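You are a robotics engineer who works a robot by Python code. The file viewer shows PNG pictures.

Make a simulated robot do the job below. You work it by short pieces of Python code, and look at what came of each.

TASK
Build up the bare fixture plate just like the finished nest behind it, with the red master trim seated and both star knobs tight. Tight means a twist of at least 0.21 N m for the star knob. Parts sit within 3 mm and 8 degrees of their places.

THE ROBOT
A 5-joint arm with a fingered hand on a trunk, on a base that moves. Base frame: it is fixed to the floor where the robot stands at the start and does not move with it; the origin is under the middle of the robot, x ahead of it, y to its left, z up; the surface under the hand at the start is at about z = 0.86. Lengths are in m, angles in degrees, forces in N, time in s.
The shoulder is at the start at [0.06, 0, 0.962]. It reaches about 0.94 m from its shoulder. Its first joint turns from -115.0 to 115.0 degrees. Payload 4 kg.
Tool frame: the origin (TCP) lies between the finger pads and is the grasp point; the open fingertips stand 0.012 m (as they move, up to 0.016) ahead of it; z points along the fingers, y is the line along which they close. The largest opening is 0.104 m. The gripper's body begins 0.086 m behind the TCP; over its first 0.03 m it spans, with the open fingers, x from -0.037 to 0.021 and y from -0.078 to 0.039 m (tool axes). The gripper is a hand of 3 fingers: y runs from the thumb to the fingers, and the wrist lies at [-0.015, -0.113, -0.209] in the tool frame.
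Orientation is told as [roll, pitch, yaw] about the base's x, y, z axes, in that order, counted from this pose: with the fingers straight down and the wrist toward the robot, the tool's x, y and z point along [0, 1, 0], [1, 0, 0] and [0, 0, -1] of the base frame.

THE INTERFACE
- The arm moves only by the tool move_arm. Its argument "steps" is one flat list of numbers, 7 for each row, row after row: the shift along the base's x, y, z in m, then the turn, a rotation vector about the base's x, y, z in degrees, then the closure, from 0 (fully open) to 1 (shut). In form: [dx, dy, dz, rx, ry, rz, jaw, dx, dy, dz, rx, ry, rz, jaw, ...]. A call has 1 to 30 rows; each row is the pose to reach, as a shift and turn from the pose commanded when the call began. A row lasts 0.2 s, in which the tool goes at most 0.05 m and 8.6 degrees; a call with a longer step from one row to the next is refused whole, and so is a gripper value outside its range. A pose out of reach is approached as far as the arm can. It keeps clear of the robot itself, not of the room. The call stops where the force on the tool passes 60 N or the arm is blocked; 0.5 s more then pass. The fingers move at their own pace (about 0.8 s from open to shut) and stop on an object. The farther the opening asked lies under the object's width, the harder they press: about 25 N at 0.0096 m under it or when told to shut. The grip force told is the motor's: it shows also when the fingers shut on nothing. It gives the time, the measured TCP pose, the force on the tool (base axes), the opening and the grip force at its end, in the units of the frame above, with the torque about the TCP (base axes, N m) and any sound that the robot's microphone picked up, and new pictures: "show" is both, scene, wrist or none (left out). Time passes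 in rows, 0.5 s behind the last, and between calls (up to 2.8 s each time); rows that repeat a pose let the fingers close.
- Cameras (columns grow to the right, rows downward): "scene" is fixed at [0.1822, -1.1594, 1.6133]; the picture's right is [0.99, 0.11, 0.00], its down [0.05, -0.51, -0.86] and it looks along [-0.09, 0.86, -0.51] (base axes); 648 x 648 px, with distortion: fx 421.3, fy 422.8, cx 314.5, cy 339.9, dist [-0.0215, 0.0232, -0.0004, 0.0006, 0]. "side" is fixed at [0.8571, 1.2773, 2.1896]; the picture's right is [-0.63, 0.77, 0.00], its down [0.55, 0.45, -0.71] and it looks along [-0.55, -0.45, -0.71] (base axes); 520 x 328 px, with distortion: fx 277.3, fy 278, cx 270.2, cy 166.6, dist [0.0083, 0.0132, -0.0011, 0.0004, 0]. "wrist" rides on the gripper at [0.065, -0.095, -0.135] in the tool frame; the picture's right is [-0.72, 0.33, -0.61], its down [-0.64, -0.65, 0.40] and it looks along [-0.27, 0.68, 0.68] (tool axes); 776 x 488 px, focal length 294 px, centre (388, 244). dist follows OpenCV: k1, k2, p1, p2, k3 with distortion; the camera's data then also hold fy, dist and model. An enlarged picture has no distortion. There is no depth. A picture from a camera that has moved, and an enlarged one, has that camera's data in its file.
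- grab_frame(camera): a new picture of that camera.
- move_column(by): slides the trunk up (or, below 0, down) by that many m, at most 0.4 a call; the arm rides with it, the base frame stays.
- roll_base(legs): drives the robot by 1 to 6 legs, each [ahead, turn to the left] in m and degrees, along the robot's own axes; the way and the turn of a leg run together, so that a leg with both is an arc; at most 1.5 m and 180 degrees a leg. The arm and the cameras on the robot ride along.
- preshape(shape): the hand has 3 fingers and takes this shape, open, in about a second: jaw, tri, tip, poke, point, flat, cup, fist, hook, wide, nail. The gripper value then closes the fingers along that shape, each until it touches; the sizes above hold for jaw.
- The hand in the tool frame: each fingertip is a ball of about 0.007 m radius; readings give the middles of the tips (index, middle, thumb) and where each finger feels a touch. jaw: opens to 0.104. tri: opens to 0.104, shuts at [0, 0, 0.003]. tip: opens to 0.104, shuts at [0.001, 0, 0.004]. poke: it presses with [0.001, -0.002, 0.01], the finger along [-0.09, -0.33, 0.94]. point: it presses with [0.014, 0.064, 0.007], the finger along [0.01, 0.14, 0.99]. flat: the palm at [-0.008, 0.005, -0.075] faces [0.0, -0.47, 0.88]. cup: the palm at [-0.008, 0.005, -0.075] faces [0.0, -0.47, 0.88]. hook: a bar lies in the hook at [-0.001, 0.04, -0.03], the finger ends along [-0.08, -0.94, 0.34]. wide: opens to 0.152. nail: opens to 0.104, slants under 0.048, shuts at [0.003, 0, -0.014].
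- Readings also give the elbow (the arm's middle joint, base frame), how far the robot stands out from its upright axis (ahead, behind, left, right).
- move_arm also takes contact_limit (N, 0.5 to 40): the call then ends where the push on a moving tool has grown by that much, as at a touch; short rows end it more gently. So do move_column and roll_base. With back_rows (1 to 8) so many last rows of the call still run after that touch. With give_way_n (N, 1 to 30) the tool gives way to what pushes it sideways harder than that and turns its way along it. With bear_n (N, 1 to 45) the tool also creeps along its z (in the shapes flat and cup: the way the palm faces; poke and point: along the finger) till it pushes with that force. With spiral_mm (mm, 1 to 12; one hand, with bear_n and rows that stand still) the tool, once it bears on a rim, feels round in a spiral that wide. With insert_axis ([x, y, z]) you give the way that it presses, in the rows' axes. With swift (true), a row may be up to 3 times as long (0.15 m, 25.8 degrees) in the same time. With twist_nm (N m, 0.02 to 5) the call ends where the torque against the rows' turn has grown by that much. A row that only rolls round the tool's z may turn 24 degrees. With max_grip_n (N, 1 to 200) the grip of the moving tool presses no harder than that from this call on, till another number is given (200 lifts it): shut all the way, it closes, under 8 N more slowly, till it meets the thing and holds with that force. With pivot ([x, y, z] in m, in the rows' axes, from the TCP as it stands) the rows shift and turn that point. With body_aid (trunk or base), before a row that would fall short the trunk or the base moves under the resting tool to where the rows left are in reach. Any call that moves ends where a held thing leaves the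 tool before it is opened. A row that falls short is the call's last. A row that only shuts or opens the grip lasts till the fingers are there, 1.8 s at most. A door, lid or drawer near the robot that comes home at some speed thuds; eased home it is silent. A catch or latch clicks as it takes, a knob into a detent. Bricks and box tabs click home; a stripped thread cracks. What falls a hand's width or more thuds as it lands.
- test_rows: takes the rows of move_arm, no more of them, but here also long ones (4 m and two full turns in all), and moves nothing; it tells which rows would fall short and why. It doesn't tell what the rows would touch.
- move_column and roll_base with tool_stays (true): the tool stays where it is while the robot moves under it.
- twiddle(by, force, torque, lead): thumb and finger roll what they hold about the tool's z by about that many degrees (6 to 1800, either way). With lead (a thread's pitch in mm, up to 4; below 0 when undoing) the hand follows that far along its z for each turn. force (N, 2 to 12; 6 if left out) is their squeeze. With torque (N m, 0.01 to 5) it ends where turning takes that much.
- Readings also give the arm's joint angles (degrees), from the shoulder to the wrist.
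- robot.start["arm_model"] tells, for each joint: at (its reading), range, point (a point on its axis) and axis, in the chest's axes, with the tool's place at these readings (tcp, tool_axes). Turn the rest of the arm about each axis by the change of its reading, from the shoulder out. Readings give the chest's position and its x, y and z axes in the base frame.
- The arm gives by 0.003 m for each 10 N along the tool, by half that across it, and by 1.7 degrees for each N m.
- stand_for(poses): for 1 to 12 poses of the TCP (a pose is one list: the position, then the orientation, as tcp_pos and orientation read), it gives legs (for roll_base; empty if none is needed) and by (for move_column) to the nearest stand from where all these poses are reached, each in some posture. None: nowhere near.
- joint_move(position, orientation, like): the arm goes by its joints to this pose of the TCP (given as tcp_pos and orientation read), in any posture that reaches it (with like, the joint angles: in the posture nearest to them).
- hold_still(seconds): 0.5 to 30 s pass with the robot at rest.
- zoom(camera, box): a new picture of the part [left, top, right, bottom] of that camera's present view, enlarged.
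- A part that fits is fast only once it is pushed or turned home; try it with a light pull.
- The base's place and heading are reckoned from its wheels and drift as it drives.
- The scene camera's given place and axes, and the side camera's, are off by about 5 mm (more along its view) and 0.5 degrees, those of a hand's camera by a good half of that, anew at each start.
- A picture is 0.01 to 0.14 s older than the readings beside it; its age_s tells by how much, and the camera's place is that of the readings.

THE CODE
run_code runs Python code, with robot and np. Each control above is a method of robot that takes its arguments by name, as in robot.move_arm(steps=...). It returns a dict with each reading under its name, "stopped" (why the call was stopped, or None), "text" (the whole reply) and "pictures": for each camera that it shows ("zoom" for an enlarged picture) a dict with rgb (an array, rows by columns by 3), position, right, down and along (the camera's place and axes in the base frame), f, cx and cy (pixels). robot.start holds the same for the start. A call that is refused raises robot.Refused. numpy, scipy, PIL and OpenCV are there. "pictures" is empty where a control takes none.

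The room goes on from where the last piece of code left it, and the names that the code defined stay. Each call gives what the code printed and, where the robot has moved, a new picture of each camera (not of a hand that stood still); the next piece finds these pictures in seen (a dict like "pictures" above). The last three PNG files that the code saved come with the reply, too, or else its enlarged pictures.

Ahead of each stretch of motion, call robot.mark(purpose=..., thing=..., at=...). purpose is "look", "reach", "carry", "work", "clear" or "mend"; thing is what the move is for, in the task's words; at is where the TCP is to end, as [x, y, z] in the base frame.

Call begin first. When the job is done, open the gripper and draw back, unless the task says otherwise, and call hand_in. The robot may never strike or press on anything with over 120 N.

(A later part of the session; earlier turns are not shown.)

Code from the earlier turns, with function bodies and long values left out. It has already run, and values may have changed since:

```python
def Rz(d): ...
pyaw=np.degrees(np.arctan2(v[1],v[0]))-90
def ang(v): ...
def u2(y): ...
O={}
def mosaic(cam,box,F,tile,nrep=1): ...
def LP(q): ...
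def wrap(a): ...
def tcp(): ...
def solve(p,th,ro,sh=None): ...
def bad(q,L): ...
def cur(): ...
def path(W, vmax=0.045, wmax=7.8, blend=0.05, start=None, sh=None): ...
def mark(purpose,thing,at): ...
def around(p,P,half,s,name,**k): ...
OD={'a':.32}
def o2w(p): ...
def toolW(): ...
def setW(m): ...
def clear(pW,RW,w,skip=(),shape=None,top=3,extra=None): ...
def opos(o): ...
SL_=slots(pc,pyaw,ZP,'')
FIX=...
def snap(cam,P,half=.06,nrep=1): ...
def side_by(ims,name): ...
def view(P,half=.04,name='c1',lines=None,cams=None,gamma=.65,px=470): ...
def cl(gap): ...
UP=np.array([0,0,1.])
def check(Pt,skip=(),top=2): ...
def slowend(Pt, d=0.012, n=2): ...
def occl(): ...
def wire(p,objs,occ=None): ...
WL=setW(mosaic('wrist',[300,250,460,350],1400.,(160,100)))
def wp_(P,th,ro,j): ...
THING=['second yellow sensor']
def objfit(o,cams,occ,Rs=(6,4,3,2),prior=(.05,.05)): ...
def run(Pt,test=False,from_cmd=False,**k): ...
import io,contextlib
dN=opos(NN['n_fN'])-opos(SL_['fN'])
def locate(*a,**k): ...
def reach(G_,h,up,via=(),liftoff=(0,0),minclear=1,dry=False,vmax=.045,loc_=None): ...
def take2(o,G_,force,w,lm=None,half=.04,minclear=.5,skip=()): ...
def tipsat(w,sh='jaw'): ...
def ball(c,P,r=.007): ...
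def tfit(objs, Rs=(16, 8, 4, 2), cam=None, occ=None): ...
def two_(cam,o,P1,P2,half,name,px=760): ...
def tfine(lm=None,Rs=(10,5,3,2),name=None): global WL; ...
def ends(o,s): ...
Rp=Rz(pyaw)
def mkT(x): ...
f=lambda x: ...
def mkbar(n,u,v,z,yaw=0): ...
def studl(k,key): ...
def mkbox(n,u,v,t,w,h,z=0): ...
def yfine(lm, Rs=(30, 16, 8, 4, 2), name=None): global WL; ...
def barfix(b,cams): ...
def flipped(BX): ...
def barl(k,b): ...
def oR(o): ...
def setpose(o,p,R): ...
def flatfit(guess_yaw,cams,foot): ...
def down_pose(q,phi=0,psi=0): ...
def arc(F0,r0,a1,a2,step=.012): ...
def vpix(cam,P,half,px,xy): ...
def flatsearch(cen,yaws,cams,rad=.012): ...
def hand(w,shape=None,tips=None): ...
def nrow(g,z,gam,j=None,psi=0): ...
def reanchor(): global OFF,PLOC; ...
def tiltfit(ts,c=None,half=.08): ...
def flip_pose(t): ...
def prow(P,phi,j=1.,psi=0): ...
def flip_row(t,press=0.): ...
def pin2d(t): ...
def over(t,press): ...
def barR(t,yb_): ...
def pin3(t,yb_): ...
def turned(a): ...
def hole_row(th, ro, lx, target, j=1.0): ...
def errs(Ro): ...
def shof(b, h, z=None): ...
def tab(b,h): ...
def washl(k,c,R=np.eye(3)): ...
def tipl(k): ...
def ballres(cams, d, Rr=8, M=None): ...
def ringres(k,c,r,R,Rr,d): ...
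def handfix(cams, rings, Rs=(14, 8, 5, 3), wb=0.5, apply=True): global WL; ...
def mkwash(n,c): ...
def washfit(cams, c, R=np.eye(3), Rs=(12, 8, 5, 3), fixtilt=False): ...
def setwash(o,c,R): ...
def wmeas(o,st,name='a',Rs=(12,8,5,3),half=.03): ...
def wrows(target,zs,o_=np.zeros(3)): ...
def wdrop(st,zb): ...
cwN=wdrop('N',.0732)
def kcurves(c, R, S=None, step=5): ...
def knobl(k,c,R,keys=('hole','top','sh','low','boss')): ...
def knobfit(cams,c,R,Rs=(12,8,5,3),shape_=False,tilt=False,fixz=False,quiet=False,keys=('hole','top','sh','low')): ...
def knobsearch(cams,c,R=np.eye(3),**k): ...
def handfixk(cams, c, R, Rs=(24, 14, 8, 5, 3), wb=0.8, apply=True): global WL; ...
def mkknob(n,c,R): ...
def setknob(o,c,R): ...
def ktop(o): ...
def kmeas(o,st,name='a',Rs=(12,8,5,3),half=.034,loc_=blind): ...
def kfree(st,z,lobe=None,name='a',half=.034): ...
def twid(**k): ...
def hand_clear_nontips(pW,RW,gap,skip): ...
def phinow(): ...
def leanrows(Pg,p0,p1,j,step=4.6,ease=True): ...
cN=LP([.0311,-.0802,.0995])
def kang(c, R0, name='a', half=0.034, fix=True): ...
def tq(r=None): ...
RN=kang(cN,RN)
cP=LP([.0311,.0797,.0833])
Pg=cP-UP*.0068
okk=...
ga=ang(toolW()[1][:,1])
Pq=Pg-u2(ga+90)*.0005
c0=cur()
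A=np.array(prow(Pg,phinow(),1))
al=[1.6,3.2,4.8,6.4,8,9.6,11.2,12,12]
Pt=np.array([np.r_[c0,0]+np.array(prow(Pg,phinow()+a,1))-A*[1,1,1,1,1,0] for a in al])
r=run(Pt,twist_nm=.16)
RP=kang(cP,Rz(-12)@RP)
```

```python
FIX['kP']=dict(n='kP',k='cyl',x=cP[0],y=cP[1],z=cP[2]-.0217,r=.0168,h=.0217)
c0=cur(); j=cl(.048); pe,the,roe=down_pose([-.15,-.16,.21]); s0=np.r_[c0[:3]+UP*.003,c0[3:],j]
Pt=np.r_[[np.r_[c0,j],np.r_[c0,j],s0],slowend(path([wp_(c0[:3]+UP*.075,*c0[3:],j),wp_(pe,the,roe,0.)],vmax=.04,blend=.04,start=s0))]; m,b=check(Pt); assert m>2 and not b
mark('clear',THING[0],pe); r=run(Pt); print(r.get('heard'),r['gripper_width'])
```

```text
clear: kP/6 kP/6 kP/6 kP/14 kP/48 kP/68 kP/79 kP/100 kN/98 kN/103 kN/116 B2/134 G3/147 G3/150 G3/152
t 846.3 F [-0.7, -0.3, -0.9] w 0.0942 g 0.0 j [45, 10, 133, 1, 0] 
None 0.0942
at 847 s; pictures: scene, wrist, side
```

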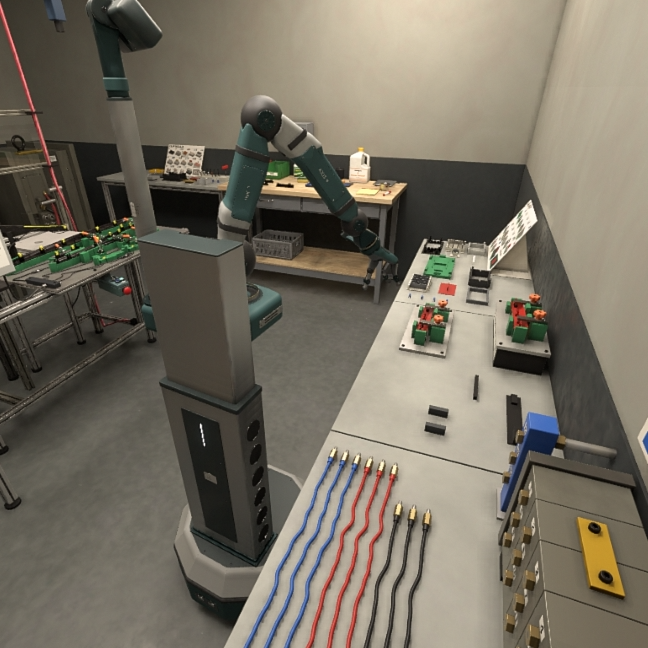

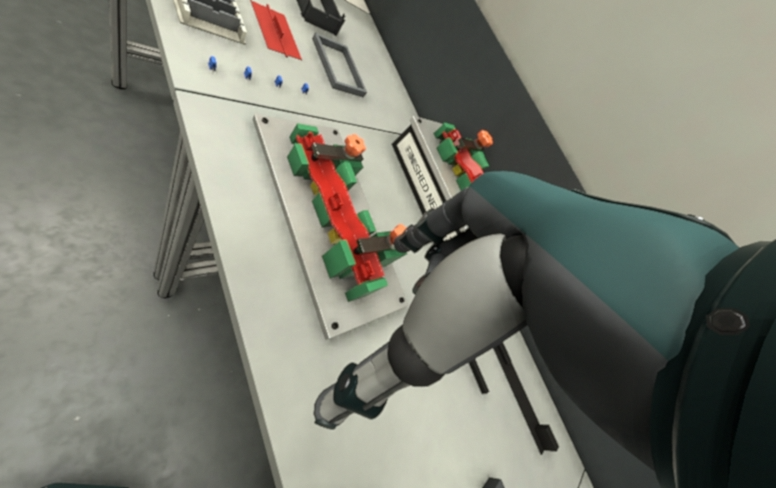

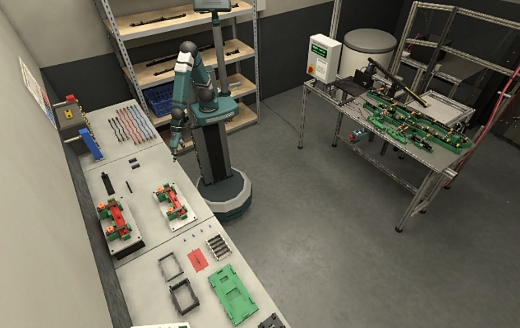

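```python
cp=LP([0,0,.045]); A_=[snap('scene',cp,.13),snap('side',cp,.16)]; B_=[snap('scene',cp+dN,.13),snap('side',cp+dN,.16)]
for i,(nm,h) in enumerate((('fs',.105),('fd',.145))):
    view(cp,h,'x0',None,cams=[A_[i]],px=800); view(cp+dN,h,'x1',None,cams=[B_[i]],px=800); side_by(['x0','x1'],nm)
print(O.keys(),SL_.keys())
for n,o in O.items():
    if o.get('k') in('trim',): continue
    s_=min(SL_.values(),key=lambda s:np.linalg.norm(opos(s)-opos(o))); q=dict(o)
    try:
        with contextlib.redirect_stdout(io.StringIO()): objfit(q,A_,[x for x in occl() if x is not o],Rs=(5,3,2))
        print(n,((opos(q)-opos(s_))@Rp*1e3).round(1),'yaw',round((q['yaw']-s_['yaw']+90)%180-90,1),'lean',np.degrees(oR(q)[:,2]@Rp)[:2].round(1))
    except Exception as e: print(n,'no fit',e)
for c,R in((cN,RN),(cP,RP)): knobfit(A_,c,R,Rs=(6,4,3),tilt=True)
print(dN@Rp)
```

```text
dict_keys(['G2', 'G3', 'G7', 'G10', 'SM', 'SL', 'SH', 'CL', 'CH', 'Y1', 'G1', 'Y2', 'G11', 'TR', 'B1', 'B2']) dict_keys(['eP', 'eN', 'fP', 'fN', 'bP', 'bN', 'sP', 'sM', 'sN', 'cP', 'cN', 'yP', 'yN', 'tr', 'barP', 'barN'])
G2 [ 0.3  0.1 -0.1] yaw -0.2 lean [-0.3 -0.1]
G3 [ 0.7 -0.4 -0.1] yaw 0.1 lean [-0.2  0. ]
G7 [  1.  -11.2   6.3] yaw 0.1 lean [-0.1 -0.8]
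G10 [ 0.4  0.3 -0.2] yaw -1.2 lean [-0.2 -0.2]
SM [-2.   1.6  5.7] yaw 1.1 lean [5.2 5.2]
SL [ 0.2 -6.3  1.6] yaw 3.0 lean [-0.7 19.9]
SH [-0.2 23.7 23.4] yaw 0.3 lean [  1.8 -55.1]
CL [ 0.4  0.  -0.3] yaw 0.2 lean [0.7 0.1]
CH [ 0.3  0.1 -0.2] yaw -0.7 lean [-0.  -0.2]
Y1 [0. 0. 0.] yaw 0.0 lean [0. 0.]
G1 [0.7 0.3 0.2] yaw -0.2 lean [-0.4 -0.9]
Y2 [0. 0. 0.] yaw 0.0 lean [0. 0.]
G11 [ 0.8 -0.1 -0. ] yaw -0.4 lean [-0.3  0.2]
TR [-0.5 -0.9  0.4] yaw 0.2 lean [0.6 0. ]
B1 [ 0.2  0.6 -0. ] yaw -0.3 lean [ 0.1 -0.4]
B2 [ 1.7 -1.5  1.2] yaw -0.6 lean [ 0.9 -1. ]
knob [ 0.031  -0.08    0.0994] lobe 26.9 lean [ 0.1 -0.3] med 0.2 387 428 
knob [0.0311 0.0797 0.0834] lobe 22.9 lean [-0.  -0.1] med 0.23 386 429 
[ 0.2903 -0.0007  0.0688]
at 853 s; pictures: fs.png, fd.png
```

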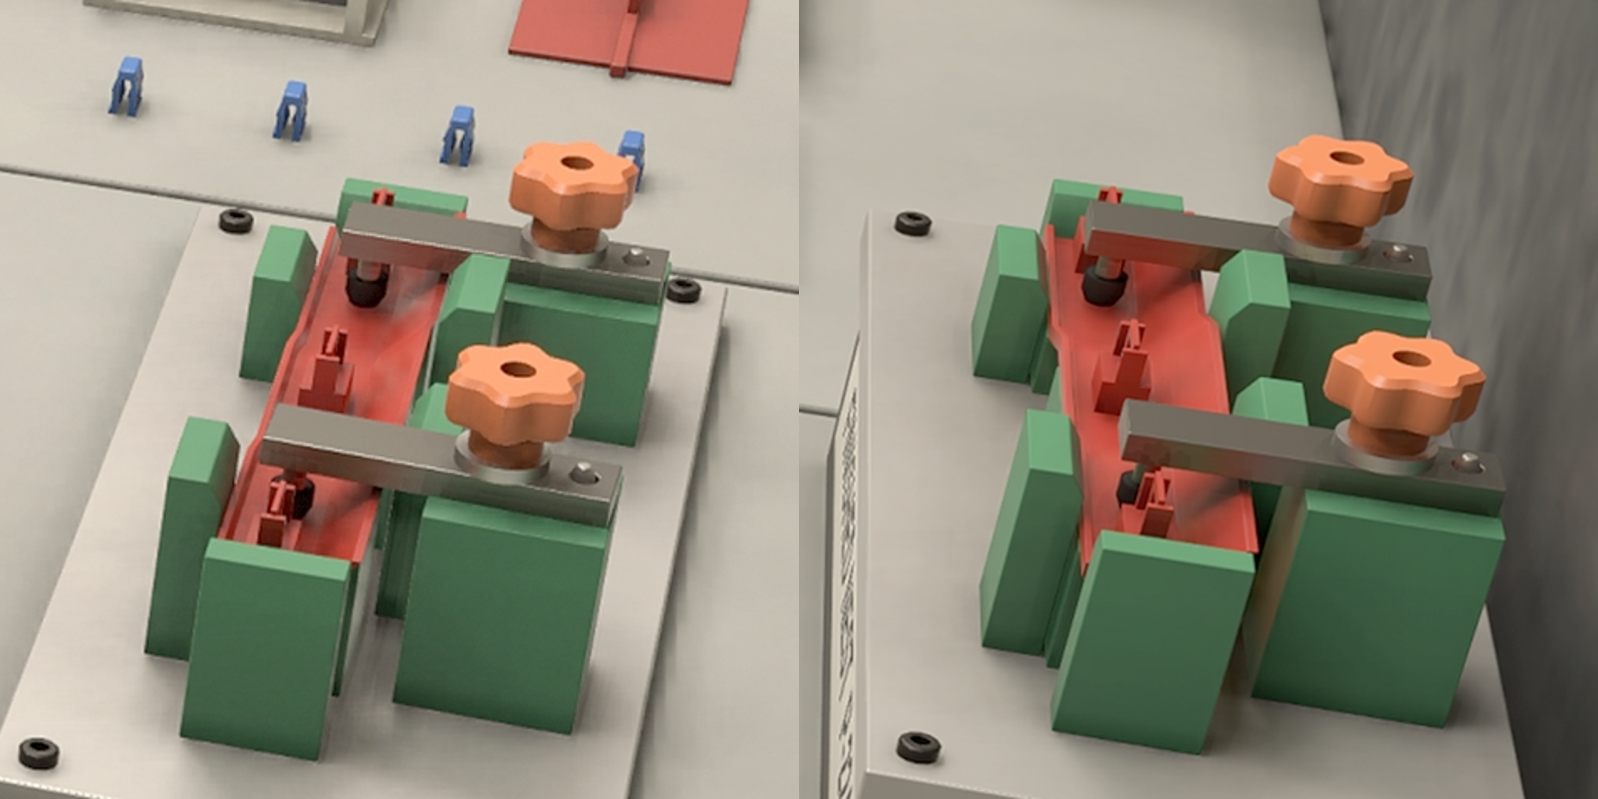

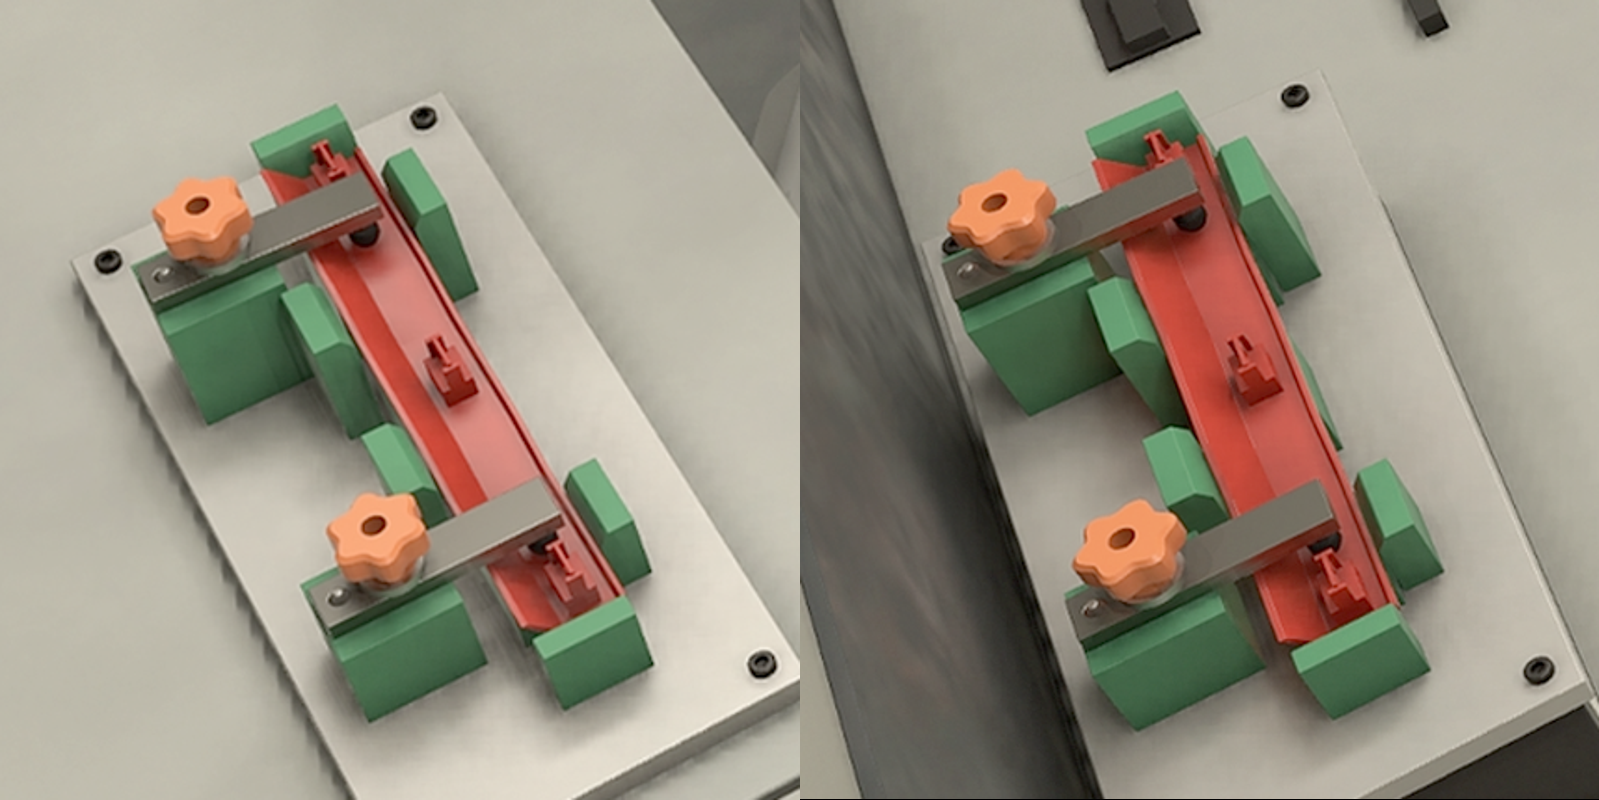

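```python
locate(False,Rs=(30,16,8,4,2))
def slotof(o): return min(SL_.values(),key=lambda s:np.linalg.norm(opos(s)-opos(o)))
q0=dict(WL); sc=WL['f']/294
W2=setW(mosaic('wrist',[270,110,430,310],1760.,(128,80)))
W2.update({k:WL[k] for k in('position','right','down','along')})
occ=occl(); objs=[o for n,o in O.items() if n!='TR']
around(W2,cp,430,1.05,'fw',lines=wire(W2,objs,occ),gamma=.65,tick=0); around(W2,cp,430,1.05,'fw0',lines=None,gamma=.65,tick=0); side_by(['fw','fw0'],'fwd')
for n in ('G7','B2','B1'):
    o=O[n]; s_=slotof(o); q=dict(o)
    with contextlib.redirect_stdout(io.StringIO()): objfit(q,A_+[WL],[x for x in occl() if x is not o],Rs=(4,3,2))
    print(n,((opos(q)-opos(s_))@Rp*1e3).round(1),'yaw',round((q['yaw']-s_['yaw']+90)%180-90,1),'lean',np.degrees(oR(q)[:,2]@Rp)[:2].round(1))
for nm,c in (('mine',cwN),('nest',cwN+dN)):
    cams=[snap('scene',c,.04,2)]; view(c+UP*.005,.032,'w_'+nm,lambda k:washl(k,c)+knobl(k,c+UP*.0217,RN if nm=='mine' else Rz(pyaw),('hole','boss')),cams=cams,px=640)
side_by(['w_mine','w_nest'],'wcmp'); side_by(['fw','fw0'],'fwd')
```

```text
tool corr [-0.9  1.9  2.3] [ 0.55  0.12 -0.6 ] dz 1.8 base [-0.5016 -0.5096] 83.1
G7 [ 0.2 -0.4 -0.2] yaw -0.1 lean [-0.1  0. ]
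B2 [0.7 0.8 0.1] yaw -2.4 lean [-0.1 -0.6]
B1 [0.3 0.6 0. ] yaw -0.3 lean [ 0.2 -0.2]
Traceback (most recent call last):
  File "code343", line 14, in <module>
    side_by(['w_mine','w_nest'],'wcmp'); side_by(['fw','fw0'],'fwd')
                                         ~~~~~~~^^^^^^^^^^^^^^^^^^^^
  File "code36", line 7, in side_by
    I=[Image.open(i+'.png') for i in ims]; W=sum(i.width for i in I); H=max(i.height for i in I); o=Image.new('RGB',(W,H)); x=0
       ~~~~~~~~~~^^^^^^^^^^
FileNotFoundError: [Errno 2] No such file or directory: 'fw.png'
at 868 s; pictures: c0.png, fwd.png, wcmp.png
```

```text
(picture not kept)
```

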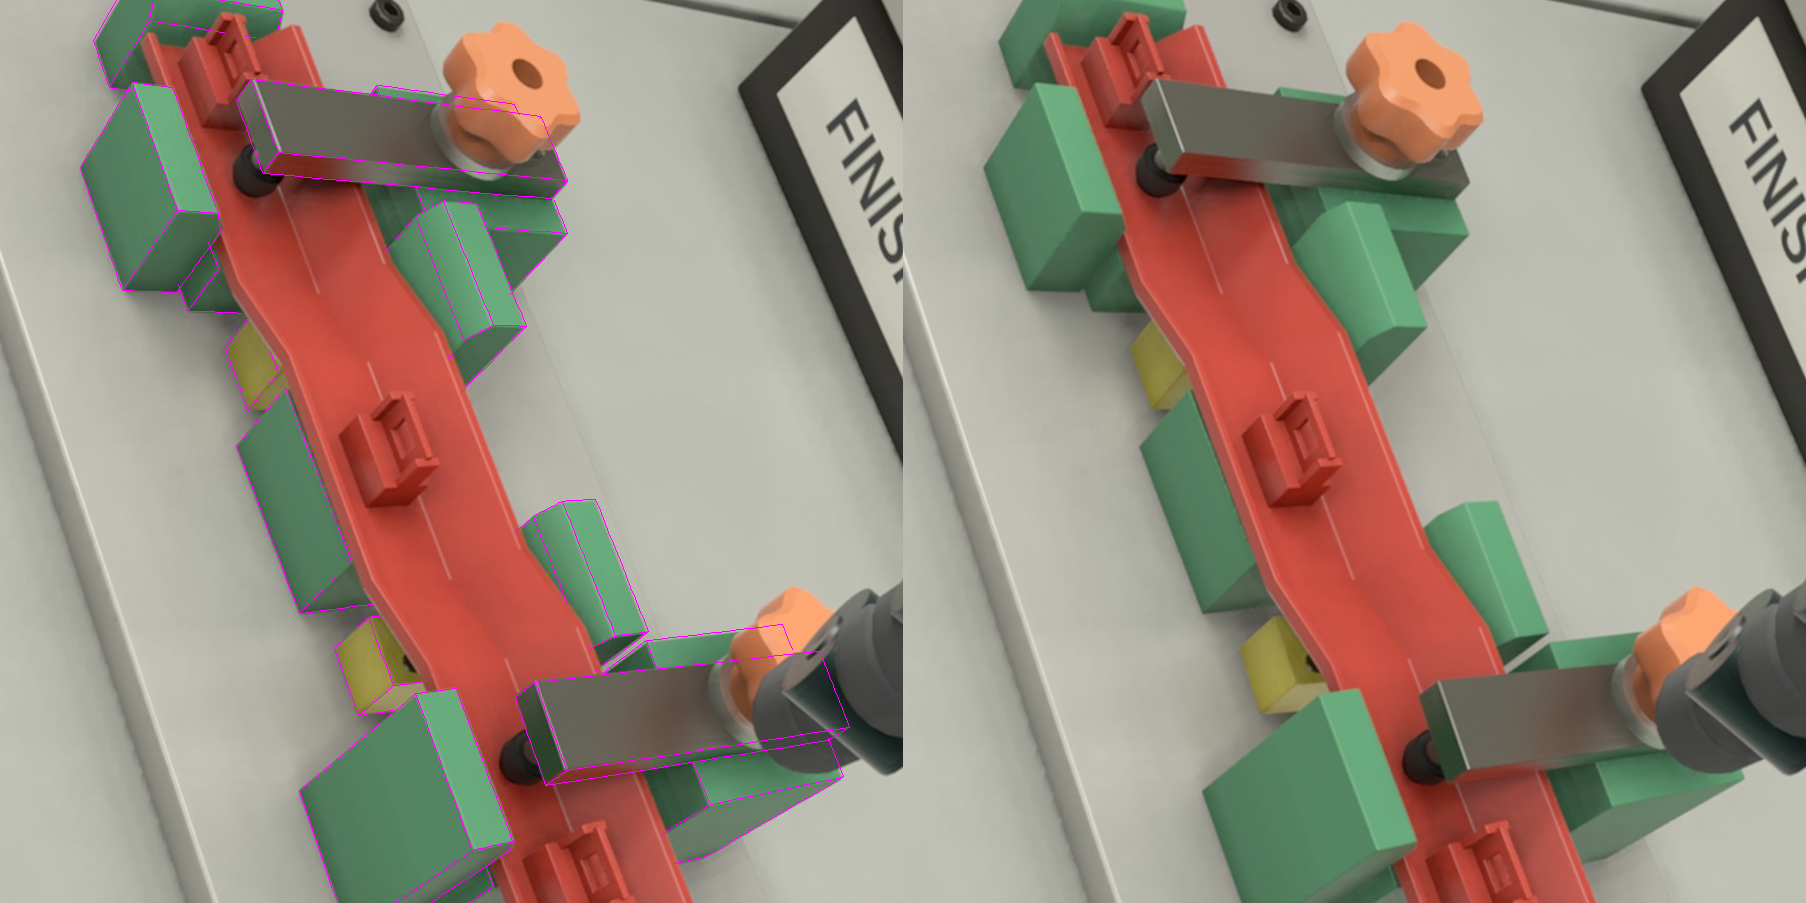

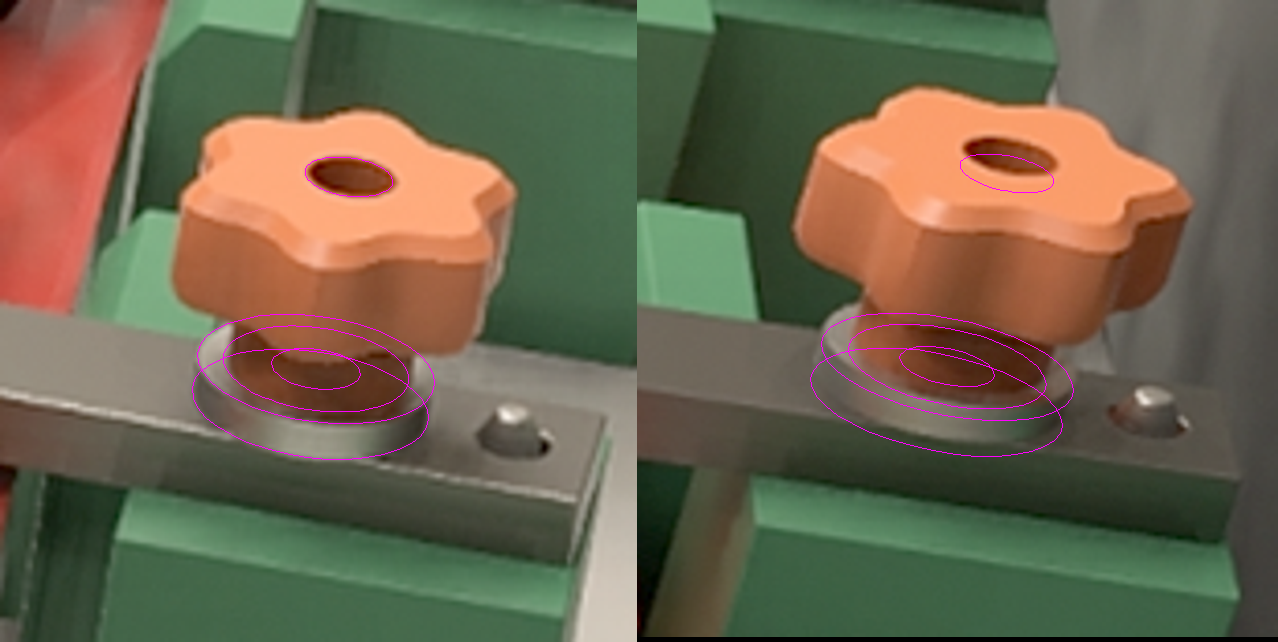

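Request:
hand_in()

```text
Handed in.
```

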